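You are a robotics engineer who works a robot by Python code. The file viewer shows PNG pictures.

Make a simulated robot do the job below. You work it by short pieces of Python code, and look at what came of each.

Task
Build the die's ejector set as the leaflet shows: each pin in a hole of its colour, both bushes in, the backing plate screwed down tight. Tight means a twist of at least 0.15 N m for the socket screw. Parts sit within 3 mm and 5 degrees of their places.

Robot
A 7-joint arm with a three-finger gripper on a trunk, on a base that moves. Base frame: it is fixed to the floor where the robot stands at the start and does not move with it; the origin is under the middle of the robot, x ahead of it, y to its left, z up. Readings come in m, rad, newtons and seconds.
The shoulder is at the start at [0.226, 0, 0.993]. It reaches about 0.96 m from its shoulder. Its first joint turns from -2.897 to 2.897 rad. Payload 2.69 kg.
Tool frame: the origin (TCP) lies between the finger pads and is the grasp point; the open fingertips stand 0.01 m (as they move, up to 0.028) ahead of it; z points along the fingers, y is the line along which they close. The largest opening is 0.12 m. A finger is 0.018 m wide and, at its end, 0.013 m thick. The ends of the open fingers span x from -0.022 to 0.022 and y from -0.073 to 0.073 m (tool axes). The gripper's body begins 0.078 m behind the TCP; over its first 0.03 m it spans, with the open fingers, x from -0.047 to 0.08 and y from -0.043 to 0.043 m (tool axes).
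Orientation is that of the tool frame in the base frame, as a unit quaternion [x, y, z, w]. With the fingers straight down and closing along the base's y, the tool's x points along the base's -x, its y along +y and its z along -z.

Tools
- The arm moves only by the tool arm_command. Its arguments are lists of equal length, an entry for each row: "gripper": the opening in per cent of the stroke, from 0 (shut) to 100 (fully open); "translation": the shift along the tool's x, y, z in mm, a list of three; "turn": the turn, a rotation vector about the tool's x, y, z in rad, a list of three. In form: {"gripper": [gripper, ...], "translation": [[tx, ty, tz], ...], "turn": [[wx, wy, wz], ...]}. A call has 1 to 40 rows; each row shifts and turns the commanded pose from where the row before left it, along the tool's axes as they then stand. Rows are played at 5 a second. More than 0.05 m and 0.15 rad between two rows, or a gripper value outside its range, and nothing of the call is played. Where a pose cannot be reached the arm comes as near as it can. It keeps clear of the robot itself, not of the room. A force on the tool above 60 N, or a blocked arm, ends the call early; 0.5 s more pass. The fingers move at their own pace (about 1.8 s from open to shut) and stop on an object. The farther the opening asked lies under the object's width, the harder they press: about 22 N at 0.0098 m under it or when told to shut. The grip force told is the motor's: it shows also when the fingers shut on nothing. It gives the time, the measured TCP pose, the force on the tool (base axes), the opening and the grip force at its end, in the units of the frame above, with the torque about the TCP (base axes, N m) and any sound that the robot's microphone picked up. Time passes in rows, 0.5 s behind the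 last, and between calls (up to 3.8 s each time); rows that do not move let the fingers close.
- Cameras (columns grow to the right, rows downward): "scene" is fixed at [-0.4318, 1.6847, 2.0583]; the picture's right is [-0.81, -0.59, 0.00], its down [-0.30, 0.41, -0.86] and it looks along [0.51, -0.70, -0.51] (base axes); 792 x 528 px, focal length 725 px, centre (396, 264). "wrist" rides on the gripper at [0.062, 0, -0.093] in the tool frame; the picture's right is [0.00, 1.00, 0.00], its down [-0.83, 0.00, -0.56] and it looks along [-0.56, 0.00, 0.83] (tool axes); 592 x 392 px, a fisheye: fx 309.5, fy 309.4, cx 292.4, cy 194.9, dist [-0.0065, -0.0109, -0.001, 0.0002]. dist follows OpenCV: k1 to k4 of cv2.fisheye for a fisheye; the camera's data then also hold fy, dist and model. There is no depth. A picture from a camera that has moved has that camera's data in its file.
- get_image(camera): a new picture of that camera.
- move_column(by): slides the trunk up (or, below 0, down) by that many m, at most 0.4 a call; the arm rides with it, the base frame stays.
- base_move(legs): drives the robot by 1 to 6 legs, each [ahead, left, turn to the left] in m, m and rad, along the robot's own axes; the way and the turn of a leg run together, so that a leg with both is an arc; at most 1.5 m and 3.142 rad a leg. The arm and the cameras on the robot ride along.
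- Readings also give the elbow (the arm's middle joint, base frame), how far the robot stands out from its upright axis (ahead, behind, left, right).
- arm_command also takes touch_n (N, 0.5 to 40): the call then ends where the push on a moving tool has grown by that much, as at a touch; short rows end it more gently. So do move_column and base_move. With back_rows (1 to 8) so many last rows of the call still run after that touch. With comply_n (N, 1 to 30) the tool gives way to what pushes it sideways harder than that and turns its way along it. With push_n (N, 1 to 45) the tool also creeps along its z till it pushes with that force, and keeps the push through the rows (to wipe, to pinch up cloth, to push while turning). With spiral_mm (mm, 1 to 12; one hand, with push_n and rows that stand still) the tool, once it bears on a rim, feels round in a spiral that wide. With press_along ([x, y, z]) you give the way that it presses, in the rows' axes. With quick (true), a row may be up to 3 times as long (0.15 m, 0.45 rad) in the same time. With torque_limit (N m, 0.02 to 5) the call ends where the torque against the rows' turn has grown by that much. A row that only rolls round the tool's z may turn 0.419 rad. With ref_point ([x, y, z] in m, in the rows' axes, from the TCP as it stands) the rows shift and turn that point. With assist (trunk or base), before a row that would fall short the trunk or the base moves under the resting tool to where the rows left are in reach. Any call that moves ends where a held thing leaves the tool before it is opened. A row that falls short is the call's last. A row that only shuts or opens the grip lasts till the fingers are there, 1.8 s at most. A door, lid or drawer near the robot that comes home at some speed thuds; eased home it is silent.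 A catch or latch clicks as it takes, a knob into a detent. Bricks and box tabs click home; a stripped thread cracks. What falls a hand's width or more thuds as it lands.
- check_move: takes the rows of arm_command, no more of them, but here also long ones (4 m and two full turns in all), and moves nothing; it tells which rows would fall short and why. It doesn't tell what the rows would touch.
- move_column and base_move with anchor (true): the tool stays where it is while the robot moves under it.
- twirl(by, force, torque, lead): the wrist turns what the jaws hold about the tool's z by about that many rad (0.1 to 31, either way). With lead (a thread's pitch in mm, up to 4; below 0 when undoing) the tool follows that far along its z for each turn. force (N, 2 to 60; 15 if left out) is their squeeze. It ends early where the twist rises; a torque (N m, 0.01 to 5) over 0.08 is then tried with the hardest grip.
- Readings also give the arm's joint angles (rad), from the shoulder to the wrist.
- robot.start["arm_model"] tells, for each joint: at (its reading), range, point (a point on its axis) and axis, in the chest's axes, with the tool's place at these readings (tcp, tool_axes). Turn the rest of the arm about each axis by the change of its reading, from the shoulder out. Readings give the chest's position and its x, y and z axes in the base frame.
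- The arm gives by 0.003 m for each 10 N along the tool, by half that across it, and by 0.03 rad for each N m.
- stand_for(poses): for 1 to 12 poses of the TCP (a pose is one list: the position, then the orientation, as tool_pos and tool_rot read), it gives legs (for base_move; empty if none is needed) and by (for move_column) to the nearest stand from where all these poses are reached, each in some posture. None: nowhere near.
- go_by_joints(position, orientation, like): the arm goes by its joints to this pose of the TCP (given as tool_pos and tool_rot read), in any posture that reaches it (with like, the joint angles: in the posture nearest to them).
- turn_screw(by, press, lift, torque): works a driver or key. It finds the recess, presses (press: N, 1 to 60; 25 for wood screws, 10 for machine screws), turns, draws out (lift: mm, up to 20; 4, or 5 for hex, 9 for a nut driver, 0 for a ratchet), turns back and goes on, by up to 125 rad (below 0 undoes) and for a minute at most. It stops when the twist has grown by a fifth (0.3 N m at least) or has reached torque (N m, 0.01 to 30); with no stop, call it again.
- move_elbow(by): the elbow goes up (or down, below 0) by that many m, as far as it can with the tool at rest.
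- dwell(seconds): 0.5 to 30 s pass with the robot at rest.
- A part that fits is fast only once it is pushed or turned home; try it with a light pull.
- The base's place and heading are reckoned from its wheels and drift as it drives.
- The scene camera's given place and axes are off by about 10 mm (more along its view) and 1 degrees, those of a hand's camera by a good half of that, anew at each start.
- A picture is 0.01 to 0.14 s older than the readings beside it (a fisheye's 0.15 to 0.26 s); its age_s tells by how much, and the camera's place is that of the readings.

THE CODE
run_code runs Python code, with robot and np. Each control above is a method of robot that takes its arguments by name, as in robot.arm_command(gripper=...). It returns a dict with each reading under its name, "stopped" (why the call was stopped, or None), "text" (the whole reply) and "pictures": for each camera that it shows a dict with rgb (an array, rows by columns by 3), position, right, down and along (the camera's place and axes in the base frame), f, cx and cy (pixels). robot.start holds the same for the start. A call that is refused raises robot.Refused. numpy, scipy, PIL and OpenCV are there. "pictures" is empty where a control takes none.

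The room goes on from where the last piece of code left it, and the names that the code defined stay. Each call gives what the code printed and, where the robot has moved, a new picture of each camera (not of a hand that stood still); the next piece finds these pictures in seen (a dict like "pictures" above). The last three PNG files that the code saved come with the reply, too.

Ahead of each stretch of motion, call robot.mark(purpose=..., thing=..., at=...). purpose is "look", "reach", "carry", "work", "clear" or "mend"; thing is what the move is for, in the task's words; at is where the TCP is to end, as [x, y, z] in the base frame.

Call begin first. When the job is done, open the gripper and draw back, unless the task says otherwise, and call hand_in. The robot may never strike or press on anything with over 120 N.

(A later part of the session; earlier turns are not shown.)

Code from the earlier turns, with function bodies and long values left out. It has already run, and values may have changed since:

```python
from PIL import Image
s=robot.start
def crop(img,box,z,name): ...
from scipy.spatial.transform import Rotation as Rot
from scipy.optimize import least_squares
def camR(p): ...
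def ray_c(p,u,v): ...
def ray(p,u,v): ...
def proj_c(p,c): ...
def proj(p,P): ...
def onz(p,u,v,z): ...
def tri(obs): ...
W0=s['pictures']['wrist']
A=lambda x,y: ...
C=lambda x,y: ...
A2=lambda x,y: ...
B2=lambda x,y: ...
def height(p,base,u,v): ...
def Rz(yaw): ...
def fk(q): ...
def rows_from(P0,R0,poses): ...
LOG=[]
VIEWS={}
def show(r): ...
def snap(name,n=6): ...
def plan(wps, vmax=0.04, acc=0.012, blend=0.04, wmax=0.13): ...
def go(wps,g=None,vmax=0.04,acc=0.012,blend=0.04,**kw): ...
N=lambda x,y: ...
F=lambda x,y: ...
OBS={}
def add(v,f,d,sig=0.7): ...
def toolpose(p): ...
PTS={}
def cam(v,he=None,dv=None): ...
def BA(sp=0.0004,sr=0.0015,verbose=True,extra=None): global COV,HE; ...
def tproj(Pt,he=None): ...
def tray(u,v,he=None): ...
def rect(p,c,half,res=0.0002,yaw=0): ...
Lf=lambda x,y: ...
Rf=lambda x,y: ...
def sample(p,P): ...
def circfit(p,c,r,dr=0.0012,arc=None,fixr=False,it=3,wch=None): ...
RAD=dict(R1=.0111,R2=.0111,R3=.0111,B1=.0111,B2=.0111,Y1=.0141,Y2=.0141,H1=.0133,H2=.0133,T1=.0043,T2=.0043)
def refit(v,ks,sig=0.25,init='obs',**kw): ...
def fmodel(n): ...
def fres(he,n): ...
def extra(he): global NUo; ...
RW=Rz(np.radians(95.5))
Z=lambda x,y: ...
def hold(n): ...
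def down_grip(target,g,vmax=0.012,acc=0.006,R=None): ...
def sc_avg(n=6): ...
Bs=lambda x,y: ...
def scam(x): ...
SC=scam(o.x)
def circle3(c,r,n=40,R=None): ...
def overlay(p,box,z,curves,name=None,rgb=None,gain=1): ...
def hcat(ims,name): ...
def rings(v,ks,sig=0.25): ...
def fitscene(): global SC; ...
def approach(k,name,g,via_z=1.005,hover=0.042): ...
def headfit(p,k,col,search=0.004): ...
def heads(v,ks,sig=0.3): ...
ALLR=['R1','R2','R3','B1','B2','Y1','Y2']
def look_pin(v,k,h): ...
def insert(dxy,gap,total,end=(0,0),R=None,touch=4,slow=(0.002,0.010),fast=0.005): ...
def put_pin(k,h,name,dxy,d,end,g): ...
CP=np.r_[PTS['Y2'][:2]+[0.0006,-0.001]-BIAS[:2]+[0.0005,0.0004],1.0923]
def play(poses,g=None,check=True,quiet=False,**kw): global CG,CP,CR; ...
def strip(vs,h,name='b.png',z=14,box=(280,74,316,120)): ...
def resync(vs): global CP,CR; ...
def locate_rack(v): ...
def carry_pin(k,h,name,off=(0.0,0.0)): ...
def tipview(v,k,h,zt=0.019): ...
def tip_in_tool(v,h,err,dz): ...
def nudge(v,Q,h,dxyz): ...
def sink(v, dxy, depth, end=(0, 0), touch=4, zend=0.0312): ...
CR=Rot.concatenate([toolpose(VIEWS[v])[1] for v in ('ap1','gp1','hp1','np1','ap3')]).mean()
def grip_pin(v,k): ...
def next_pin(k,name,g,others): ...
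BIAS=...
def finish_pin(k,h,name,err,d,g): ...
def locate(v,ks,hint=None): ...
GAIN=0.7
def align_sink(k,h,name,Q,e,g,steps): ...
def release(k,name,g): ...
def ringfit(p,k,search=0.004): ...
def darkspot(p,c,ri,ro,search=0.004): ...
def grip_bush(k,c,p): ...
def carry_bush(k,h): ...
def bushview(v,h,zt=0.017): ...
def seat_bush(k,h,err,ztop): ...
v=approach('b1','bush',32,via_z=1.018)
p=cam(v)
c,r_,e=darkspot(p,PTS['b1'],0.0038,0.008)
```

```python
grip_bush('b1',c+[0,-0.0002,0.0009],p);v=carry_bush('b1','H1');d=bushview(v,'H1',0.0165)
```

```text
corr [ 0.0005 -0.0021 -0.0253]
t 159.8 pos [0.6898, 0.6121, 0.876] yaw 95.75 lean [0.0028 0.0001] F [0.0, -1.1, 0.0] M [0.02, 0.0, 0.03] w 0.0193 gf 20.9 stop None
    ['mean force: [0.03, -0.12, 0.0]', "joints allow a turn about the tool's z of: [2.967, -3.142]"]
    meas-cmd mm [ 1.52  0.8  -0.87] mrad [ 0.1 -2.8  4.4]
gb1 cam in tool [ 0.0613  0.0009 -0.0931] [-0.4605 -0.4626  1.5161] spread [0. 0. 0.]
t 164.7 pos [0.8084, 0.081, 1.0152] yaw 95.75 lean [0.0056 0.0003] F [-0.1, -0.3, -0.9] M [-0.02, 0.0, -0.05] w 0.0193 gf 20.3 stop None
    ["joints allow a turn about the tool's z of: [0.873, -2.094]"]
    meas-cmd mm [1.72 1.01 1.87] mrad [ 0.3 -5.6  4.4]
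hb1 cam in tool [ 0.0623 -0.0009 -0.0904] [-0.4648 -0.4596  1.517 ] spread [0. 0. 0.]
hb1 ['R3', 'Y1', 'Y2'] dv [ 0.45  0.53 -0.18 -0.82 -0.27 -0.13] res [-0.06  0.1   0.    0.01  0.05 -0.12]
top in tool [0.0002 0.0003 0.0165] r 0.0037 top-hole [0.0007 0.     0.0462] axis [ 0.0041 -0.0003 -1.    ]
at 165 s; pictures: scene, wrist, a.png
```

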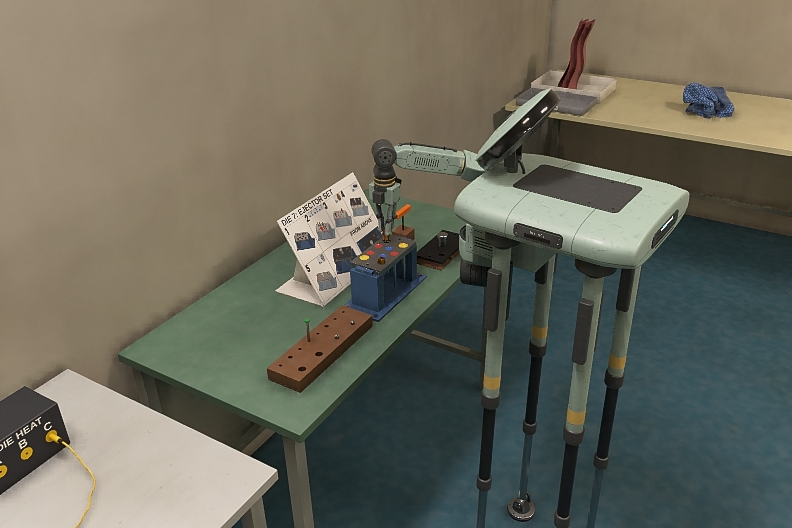

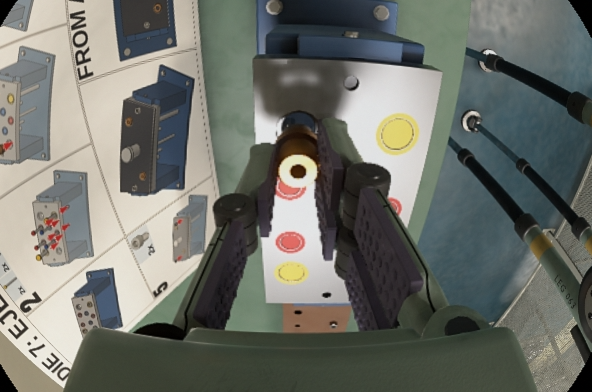

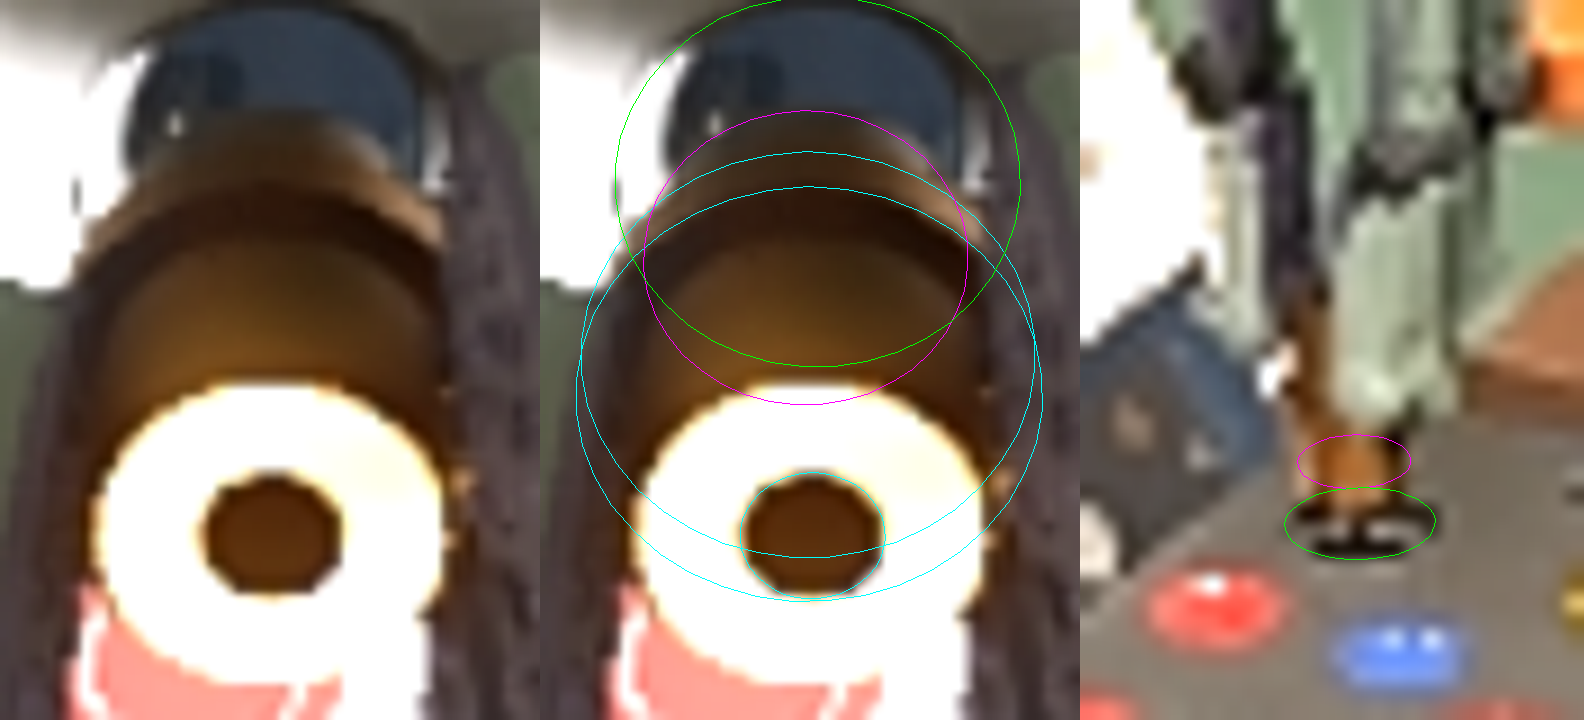

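```python
seat_bush('b1','H1',[0.0007,0.0003],0.0455)
```

```text
t 165.6 pos [0.8078, 0.0796, 1.0021] yaw 95.75 lean [0.0056 0.0003] F [-0.1, 0.6, -0.7] M [-0.01, 0.0, 0.0] w 0.0193 gf 21.0 stop None
    ["joints allow a turn about the tool's z of: [1.047, -2.094]"]
    meas-cmd mm [ 1.61 -0.18  1.27] mrad [ 0.3 -5.6  4.4]
nb1_55 cam in tool [ 0.0609  0.0001 -0.0907] [-0.4649 -0.4602  1.5169] spread [0. 0. 0.]
nb1_55 ['R2', 'R3', 'Y1', 'Y2'] dv [ 0.6   0.87 -0.01 -2.15  1.36  1.43] res [-0.33 -0.17  0.04  0.19  0.05  0.14  0.22 -0.18]
tip-hole mm [-0.36 -0.14 -2.26]
t 168.4 pos [0.8087, 0.0816, 0.9847] yaw 95.75 lean [0.0056 0.0003] F [0.4, 0.0, -1.3] M [-0.02, 0.0, -0.02] w 0.0193 gf 20.4 stop stopped in row 11: the force on the tool changed by as much as was asked; the commanded pose now lies on the row's line, as far along as the tool got
    ["joints allow a turn about the tool's z of: [1.222, -2.094]", "stopped in row 11: the force on the tool changed by as much as was asked; the commanded pose now lies on the row's line, as far along as the tool got"]
    meas-cmd mm [2.27 1.73 0.  ] mrad [ 0.3 -5.6  4.4]
sb1 cam in tool [ 0.062  -0.0001 -0.0922] [-0.465  -0.4612  1.518 ] spread [0. 0. 0.]
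sb1 ['R2', 'R3', 'Y1', 'Y2'] dv [-0.01 -0.68 -0.73 -2.49  0.29  2.46] res [-0.15 -0.04  0.07  0.15  0.03  0.02  0.08 -0.17]
top in tool [0.0002 0.0003 0.0165] r 0.0037 top-hole [ 0.0002 -0.0004  0.016 ] axis [ 0.0038 -0.0014 -1.    ]
at 168 s; pictures: scene, wrist, a.png
```

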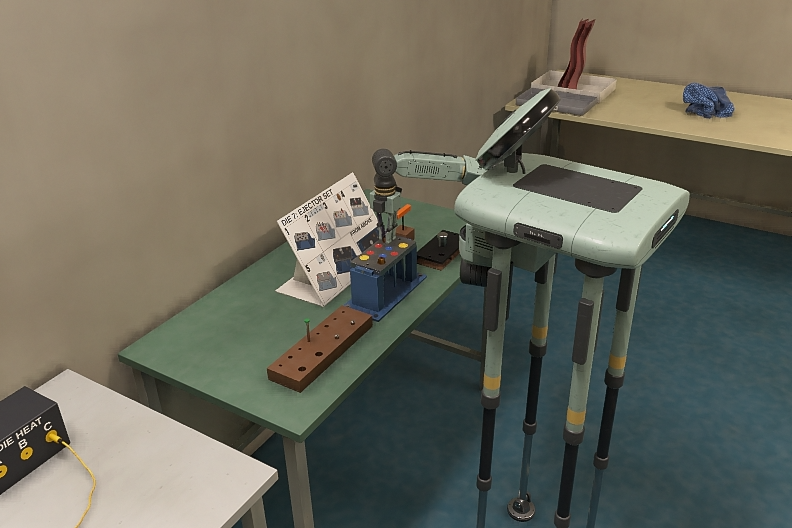

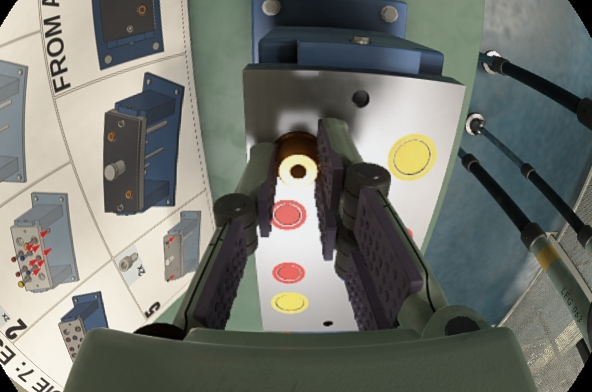

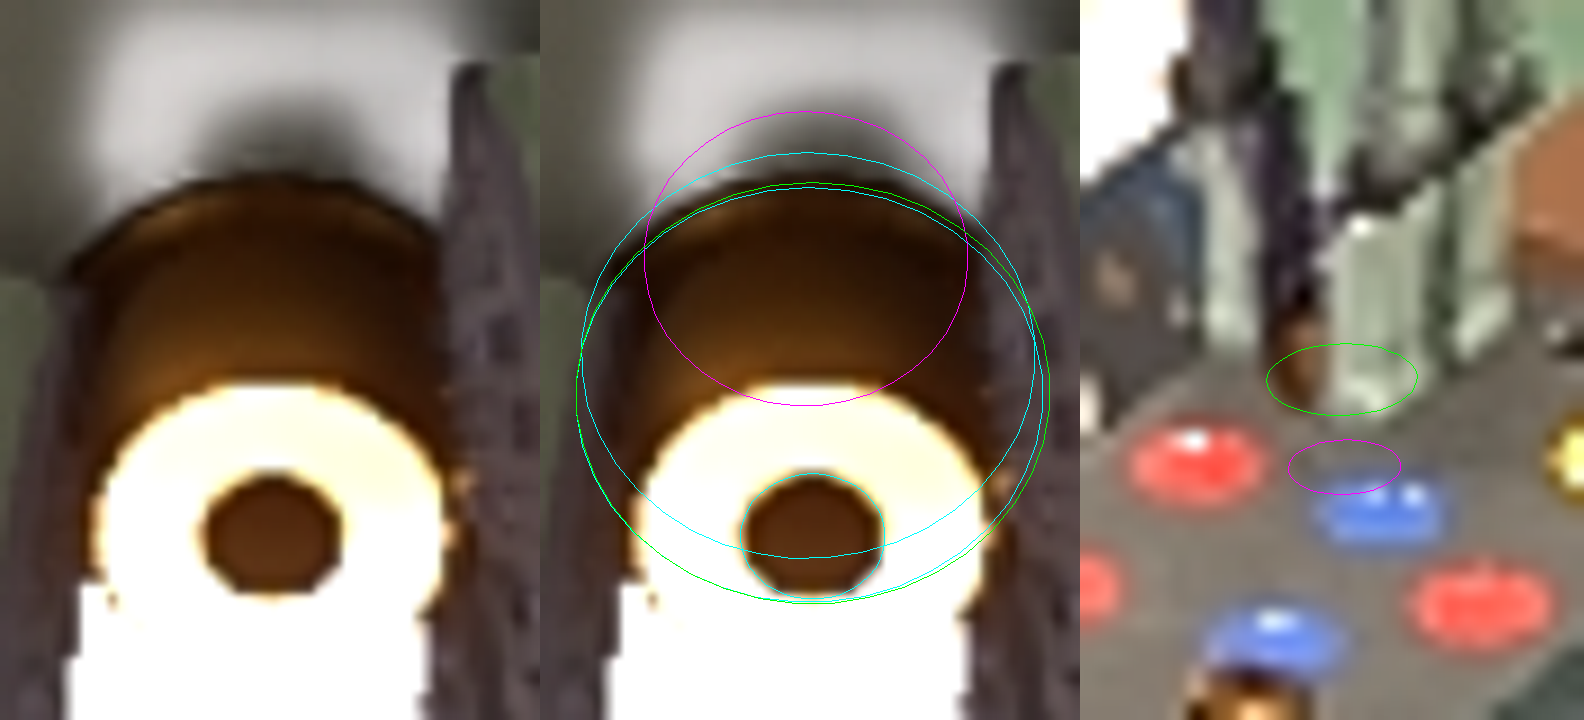

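```python
release('b1','bush',34)
sa=sc_avg(10)
hcat([overlay(W0,(375,270,430,330),8,[],gain=1.5),overlay(cam('v0'),(260,155,315,215),8,[],gain=1.5),overlay(cam('v1'),(55,15,110,75),8,[],gain=1.8),overlay(SC,(430,225,455,255),14,[],rgb=sa,gain=2.5)],'a.png')
p=cam('v0')
for z in (0.82,0.823,0.826):
    a={k:onz(p,*OBS[('v0',k)][0],z) for k in ('pT1','pT2','pH1','pH2','pc_n1','pc_n2','pc_f1','pc_f2')}
    print(z,np.linalg.norm(a['pT1']-a['pT2']),np.linalg.norm(a['pH1']-a['pH2']),(a['pT1']+a['pT2'])/2,(a['pH1']+a['pH2'])/2,a['pH2']-a['pH1'],a['pT2']-a['pT1'])
print(np.linalg.norm(PTS['T1']-PTS['T2']),np.linalg.norm(PTS['H1']-PTS['H2']),(PTS['T1']+PTS['T2'])/2,(PTS['H1']+PTS['H2'])/2,PTS['H2']-PTS['H1'],PTS['T2']-PTS['T1'],PTS['knob'])
Image.fromarray(rect(p,[0.777,-0.192,0.824],(0.09,0.13),0.0002)).save('b.png')
```

```text
t 169.1 pos [0.8087, 0.0816, 0.9847] yaw 95.75 lean [0.0028 0.0001] F [0.7, -0.3, -0.6] M [-0.03, -0.01, -0.01] w 0.0402 gf 0.2 stop None
    ['mean force: [0.29, -0.18, 0.37]', "joints allow a turn about the tool's z of: [1.222, -2.094]"]
    meas-cmd mm [2.27 1.73 0.  ] mrad [ 0.1 -2.8  4.4]
ob1 cam in tool [ 0.0619  0.0001 -0.0921] [-0.4628 -0.4632  1.5171] spread [0. 0. 0.]
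0.82 0.18515440026043783 0.13640148802323826 [ 0.7771 -0.1923  0.82  ] [ 0.777  -0.1929  0.82  ] [-0.0699  0.1171 -0.    ] [-0.0177  0.1843  0.    ]
0.823 0.1834525872992402 0.1351477785790226 [ 0.7754 -0.1923  0.823 ] [ 0.7753 -0.1928  0.823 ] [-0.0692  0.1161  0.    ] [-0.0176  0.1826  0.    ]
0.826 0.18175077433804257 0.1338940691348071 [ 0.7736 -0.1922  0.826 ] [ 0.7735 -0.1927  0.826 ] [-0.0686  0.115   0.    ] [-0.0174  0.1809  0.    ]
0.18324703187295818 0.1346031791046116 [0.7738 0.1389 0.9513] [0.7738 0.1389 0.9513] [-0.0688  0.1157  0.    ] [-0.0173  0.1824  0.    ] [ 0.7779 -0.1924  0.8621]
at 169 s; pictures: scene, wrist, c.png, a.png, b.png
```

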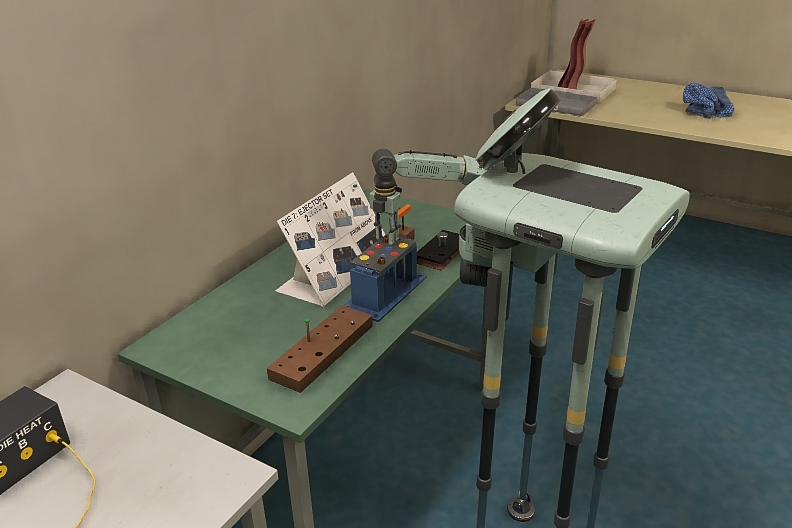

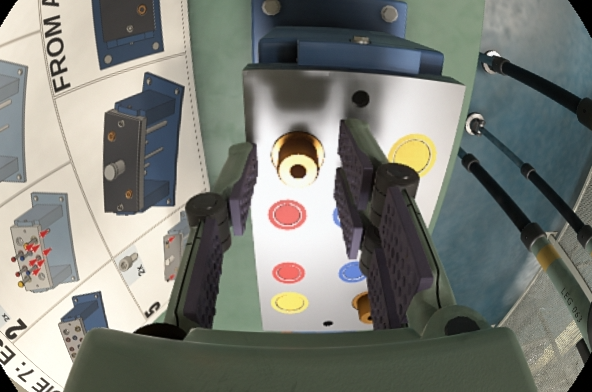

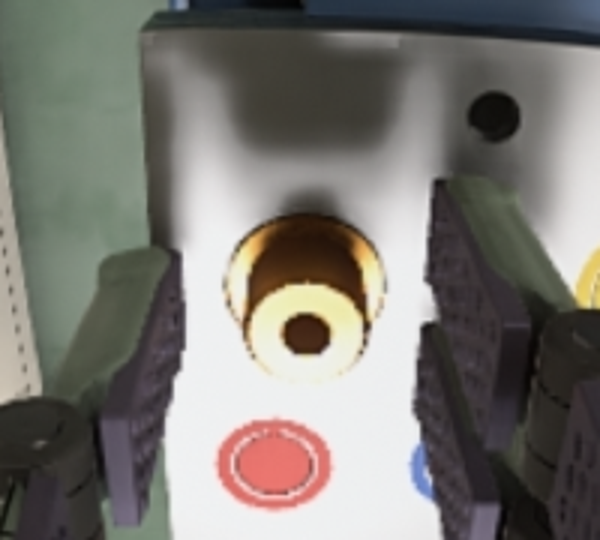

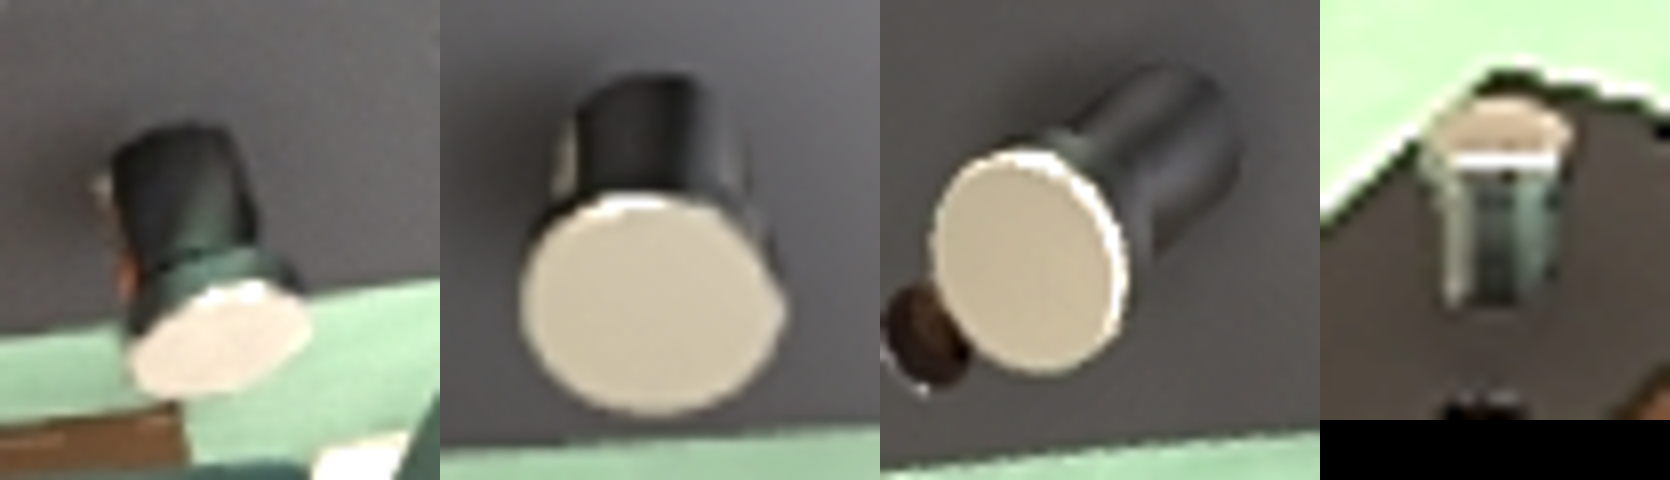

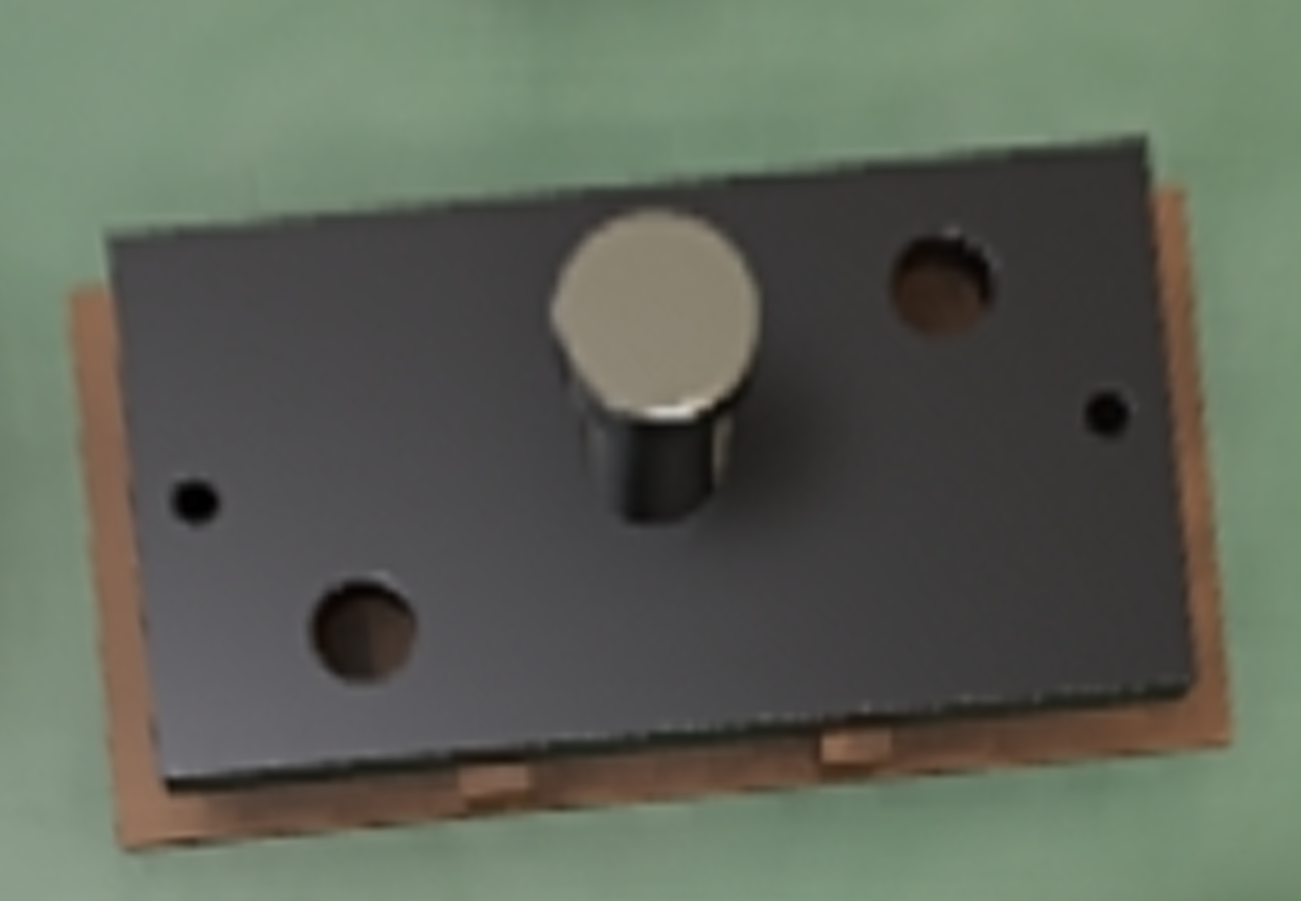

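```python
PTS['knob']=np.array([0.775,-0.1925,0.866]);P=PTS['knob']
robot.mark(purpose='reach',thing='backing plate',at=list(P+[0,0,0.004]))
E=P+[0,0,0.045]-BIAS
r=go([(np.r_[CP[:2],1.018],RW),([0.785,-0.08,1.01],RW),(E+[0,0.0,0.03],RW),(E,RW)],46,blend=[0.025,0.08,0.03],acc=0.009)
print(r['joint angles'])
snap('apl',10);p=cam('apl')
c,r_,e=circfit(p,P,0.017,dr=0.003);print(c-P,r_,e,c-p['T'])
DH={k:PTS[k]-(PTS['H1']+PTS['H2'])/2 for k in ('H1','H2','T1','T2')}
pc=np.r_[c[:2],0.8235]
overlay(p,(146,0,446,300),4,[(circle3(c,r_),'cyan')]+[(circle3(pc+DH[k],0.0105 if k[0]=='H' else 0.0045),'lime') for k in DH],'a.png',gain=1.4)
```

```text
t 172.2 pos [0.7755, -0.1916, 0.9121] yaw 95.75 lean [0.0056 0.0003] F [0.0, -0.3, -0.9] M [0.01, 0.05, 0.03] w 0.0551 gf 0.0 stop None
    ["joints allow a turn about the tool's z of: [3.142, -1.396]"]
    meas-cmd mm [2.5 1.7 0.1] mrad [ 0.3 -5.6  4.4]
[1.644, 1.724, -1.421, 1.709, 1.745, -1.691, -1.581]
apl cam in tool [ 0.0634 -0.0005 -0.0925] [-0.4648 -0.4622  1.5162] spread [0. 0. 0.]
[0.0003 0.0007 0.    ] 0.017240769670695884 0.170761949903394 [-0.0005  0.0005 -0.0462]
at 172 s; pictures: scene, wrist, a.png
```

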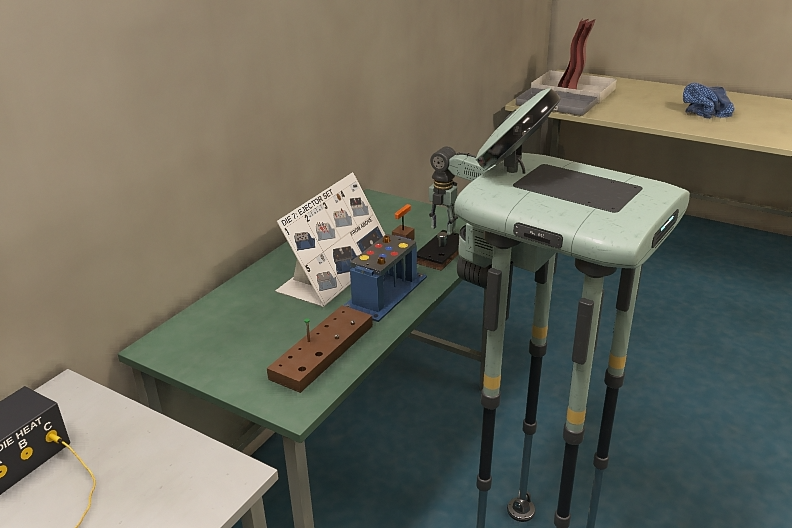

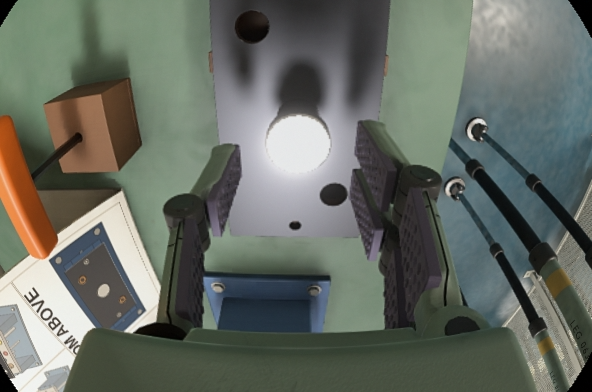

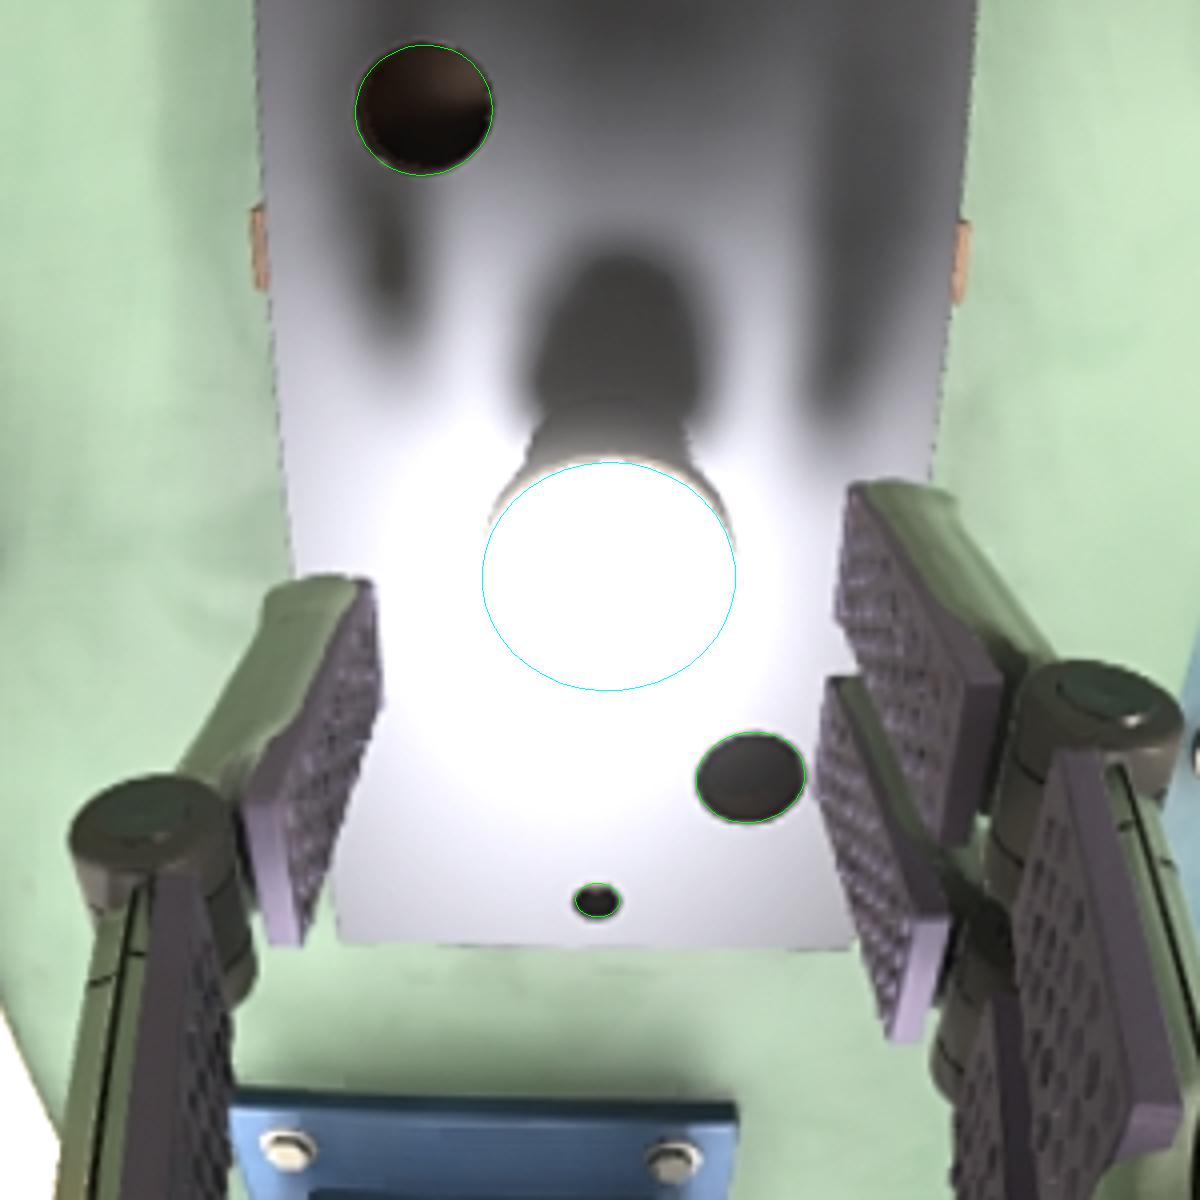

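```python
r=down_grip(CP+[-0.0003,0.0,-0.041],0,vmax=0.016)
snap('gpl',6)
robot.mark(purpose='carry',thing='backing plate',at=[0.7738,0.1389,1.005])
r=go([(CP+[0,0,0.02],RW)],vmax=0.01,acc=0.004)
snap('lpl',6)
hcat([overlay(cam(v),(196,0,396,280),4,[]) for v in ('gpl','lpl')],'a.png')
```

```text
t 174.4 pos [0.775, -0.1908, 0.8706] yaw 95.75 lean [0.0028 0.0001] F [0.1, 0.0, 0.5] M [-0.03, 0.03, -0.04] w 0.0348 gf 21.9 stop None
    ['mean force: [-0.23, 0.08, 0.02]', "joints allow a turn about the tool's z of: [4.538, -1.396]"]
    meas-cmd mm [ 2.3  2.5 -0.4] mrad [ 0.1 -2.8  4.4]
gpl cam in tool [ 0.0632  0.0004 -0.0927] [-0.4629 -0.4616  1.5157] spread [0. 0. 0.]
t 175.8 pos [0.7754, -0.191, 0.8845] yaw 95.75 lean [0.0013 0.0015] F [0.2, -0.4, -18.4] M [-0.01, 0.05, -0.01] w 0.0348 gf 21.7 stop None
    ["joints allow a turn about the tool's z of: [3.665, -1.396]"]
    meas-cmd mm [ 2.7  2.3 -6.5] mrad [ 1.5 -1.3  4.4]
lpl cam in tool [ 0.0629 -0.0006 -0.0925] [-0.4634 -0.4606  1.5165] spread [0. 0. 0.]
at 176 s; pictures: scene, wrist, a.png
```

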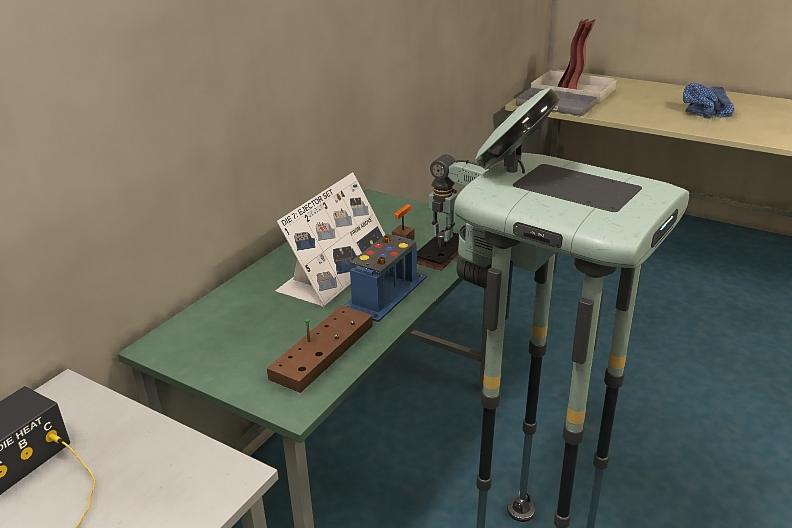

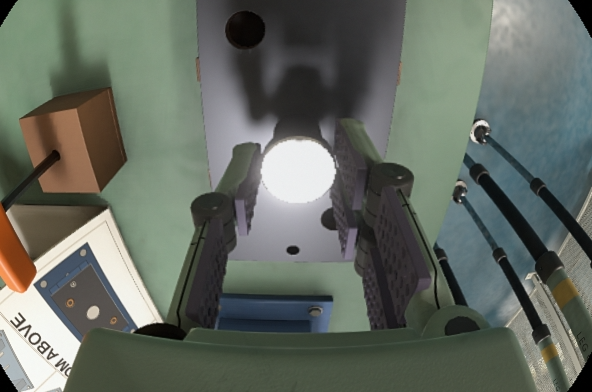

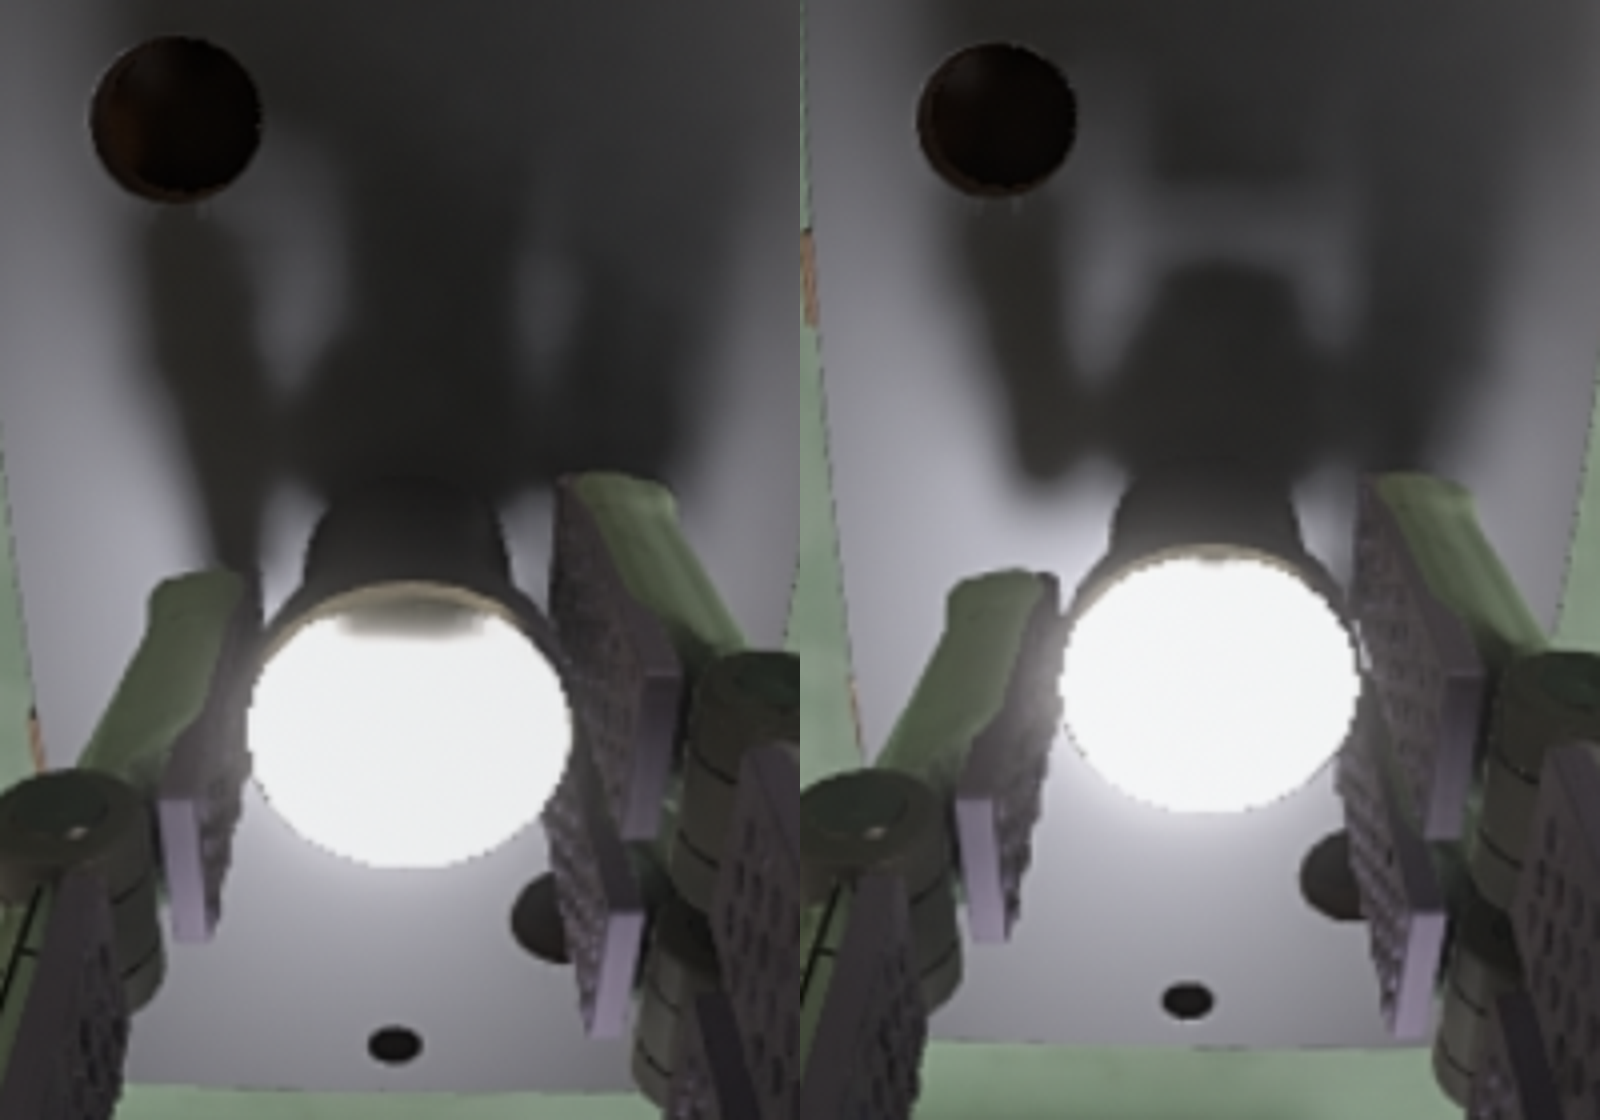

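```python
snap('lpl2',6)
PM={k:DH[k].copy() for k in DH}
def platefit(v,z0,c0=None,keys=('H1','T2'),show_=True):
    p=cam(v);ob={};c0=np.r_[pc[:2],z0] if c0 is None else c0
    for k in keys:
        c,r_,e=darkspot(p,c0+PM[k],0.0105 if k[0]=='H' else 0.0046,0.013 if k[0]=='H' else 0.007,search=0.006);ob[k]=proj(p,c);print('  ',k,c-PM[k],'%.2f %.2f'%(r_*1000,e))
    f=lambda x:np.concatenate([proj(p,x[:3]+Rot.from_euler('z',x[3]).apply(PM[k]))-ob[k] for k in ob])
    o=least_squares(f,np.r_[c0,0],x_scale=0.001);print(v,o.x,'in tool',p['R'].inv().apply(o.x[:3]-p['T']));return o.x
for v in ('apl','gpl','lpl','lpl2'): platefit(v,0.8245)
sa2=sc_avg(10)
hcat([overlay(SC,(410,225,460,275),14,[],rgb=a,gain=2.0) for a in (sa,sa2)],'a.png')
print(LOG[-1]['text'])
```

```text
lpl2 cam in tool [ 0.0629 -0.0006 -0.0925] [-0.4634 -0.4606  1.5165] spread [0. 0. 0.]
   H1 [ 0.775  -0.1923  0.8245] 10.59 0.13
   T2 [ 0.7755 -0.192   0.8245] 4.62 0.20
apl [ 0.7752 -0.1922  0.8247 -0.0037] in tool [-0.      0.0009  0.0875]
   H1 [ 0.7745 -0.1924  0.8245] 10.52 0.09
   T2 [ 0.7748 -0.1927  0.8245] 4.79 0.17
gpl [ 0.7747 -0.1923  0.8241 -0.0008] in tool [0.0008 0.0004 0.0466]
   H1 [ 0.7747 -0.1914  0.8245] 10.59 0.09
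   T2 [ 0.7766 -0.1899  0.8245] 4.84 0.14
lpl [ 0.7754 -0.191   0.8255 -0.0139] in tool [-0.0005  0.0002  0.0591]
   H1 [ 0.7747 -0.1914  0.8245] 10.59 0.10
   T2 [ 0.7766 -0.1899  0.8245] 4.82 0.14
lpl2 [ 0.7754 -0.191   0.8254 -0.0143] in tool [-0.0005  0.0002  0.0591]
t: 175.8
tool_pos: [0.7754, -0.191, 0.8845]
tool_rot: [0.742, -0.671, 0.0, -0.001]
contact_force: [0.2, -0.4, -18.4]
moment: [-0.01, 0.05, -0.01]
width: 0.0348
grip_force: 21.7
joint angles: [1.649, 1.689, -1.456, 1.731, 1.707, -1.662, -1.573]
elbow: [0.4146, -0.1905, 1.0784]
joints allow a turn about the tool's z of: [3.665, -1.396]
trunk travel left (down, up): [-0.612, 0.001]
robot x, y, heading: [0.179, 0.164, 0.003]
stands out: [0.638, 0.306, 0.306, 0.448]
chest position: [0.3081, 0.1655, 1.0352]
chest axes: [[1.0, 0.0038, -0.0012], [-0.0038, 1.0, 0.0007], [0.0012, -0.0007, 1.0]]
at 176 s; pictures: a.png
```

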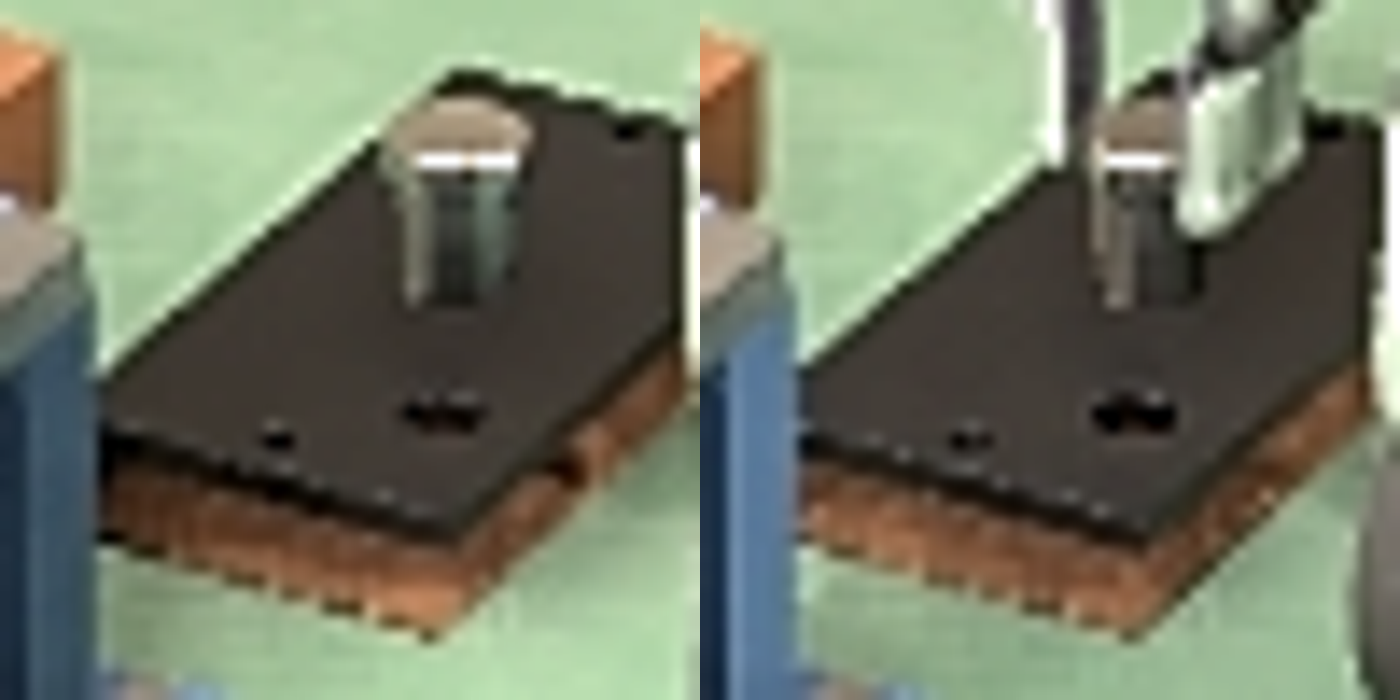

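```python
r=robot.dwell(seconds=0.5);LOG.append(r);show(r)
snap('lpl3',6);platefit('lpl3',0.8245)
def knobcurves(c,rs=0.014,rc=0.018,h=0.042,t=0.008):
    c=np.array(c);return [(circle3(c,rs),'cyan'),(circle3(c+[0,0,h-t],rc),'lime'),(circle3(c+[0,0,h],rc),'red')]
W0['tp']=np.array(s['tool_pos']);W0['tr']=np.array(s['tool_rot']);VIEWS['w0']=W0
ims=[]
for v,box,ob in (('w0',(378,278,424,326),{'H1':C(241,439),'T1':C(165,402),'H2':C(563,311)}),('v0',(263,160,309,212),{k:OBS[('v0','p'+k)][0] for k in PM}),('v1',(57,19,103,67),{k:OBS[('v1','p'+k)][0] for k in ('T1','T2')})):
    p=cam(v);o=least_squares(lambda x:np.concatenate([proj(p,x+PM[k])-ob[k] for k in ob]),[0.775,-0.192,0.824]);print(v,o.x,o.fun)
    ims.append(overlay(p,box,11,knobcurves(o.x),gain=2))
hcat(ims,'a.png')
hcat([overlay(W0,(315,250,375,290),13,[],gain=2),overlay(cam('v1'),(130,0,195,75),10,[],gain=2)],'b.png')
overlay(cam('op7'),(90,50,190,185),8,[],'c.png')
```

```text
t 176.3 pos [0.7754, -0.191, 0.8845] yaw 95.75 lean [-0.003   0.0027] F [-0.5, 0.4, -18.3] M [0.01, 0.06, -0.02] w 0.0354 gf 22.3 stop None
    ['mean force: [-0.18, -0.14, -18.07]']
lpl3 cam in tool [ 0.0628 -0.0002 -0.0926] [-0.4593 -0.462   1.5157] spread [0. 0. 0.]
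   H1 [ 0.7744 -0.1914  0.8245] 10.51 0.11
   T2 [ 0.7764 -0.1911  0.8245] 4.78 0.14
lpl3 [ 0.7752 -0.1909  0.8242 -0.013 ] in tool [-0.0005  0.0003  0.0603]
w0 [ 0.7721 -0.195   0.8267] [ 0.0926 -0.0364 -0.0279  0.2789 -0.0813 -0.2404]
v0 [ 0.7749 -0.1925  0.8236] [ 0.2785 -0.0625  0.1615  0.1298 -0.2988 -0.1327 -0.1575  0.0515]
v1 [ 0.7771 -0.191   0.8218] [-0.0368 -0.1652  0.0068  0.1386]
at 176 s; pictures: scene, wrist, a.png, b.png, c.png
```

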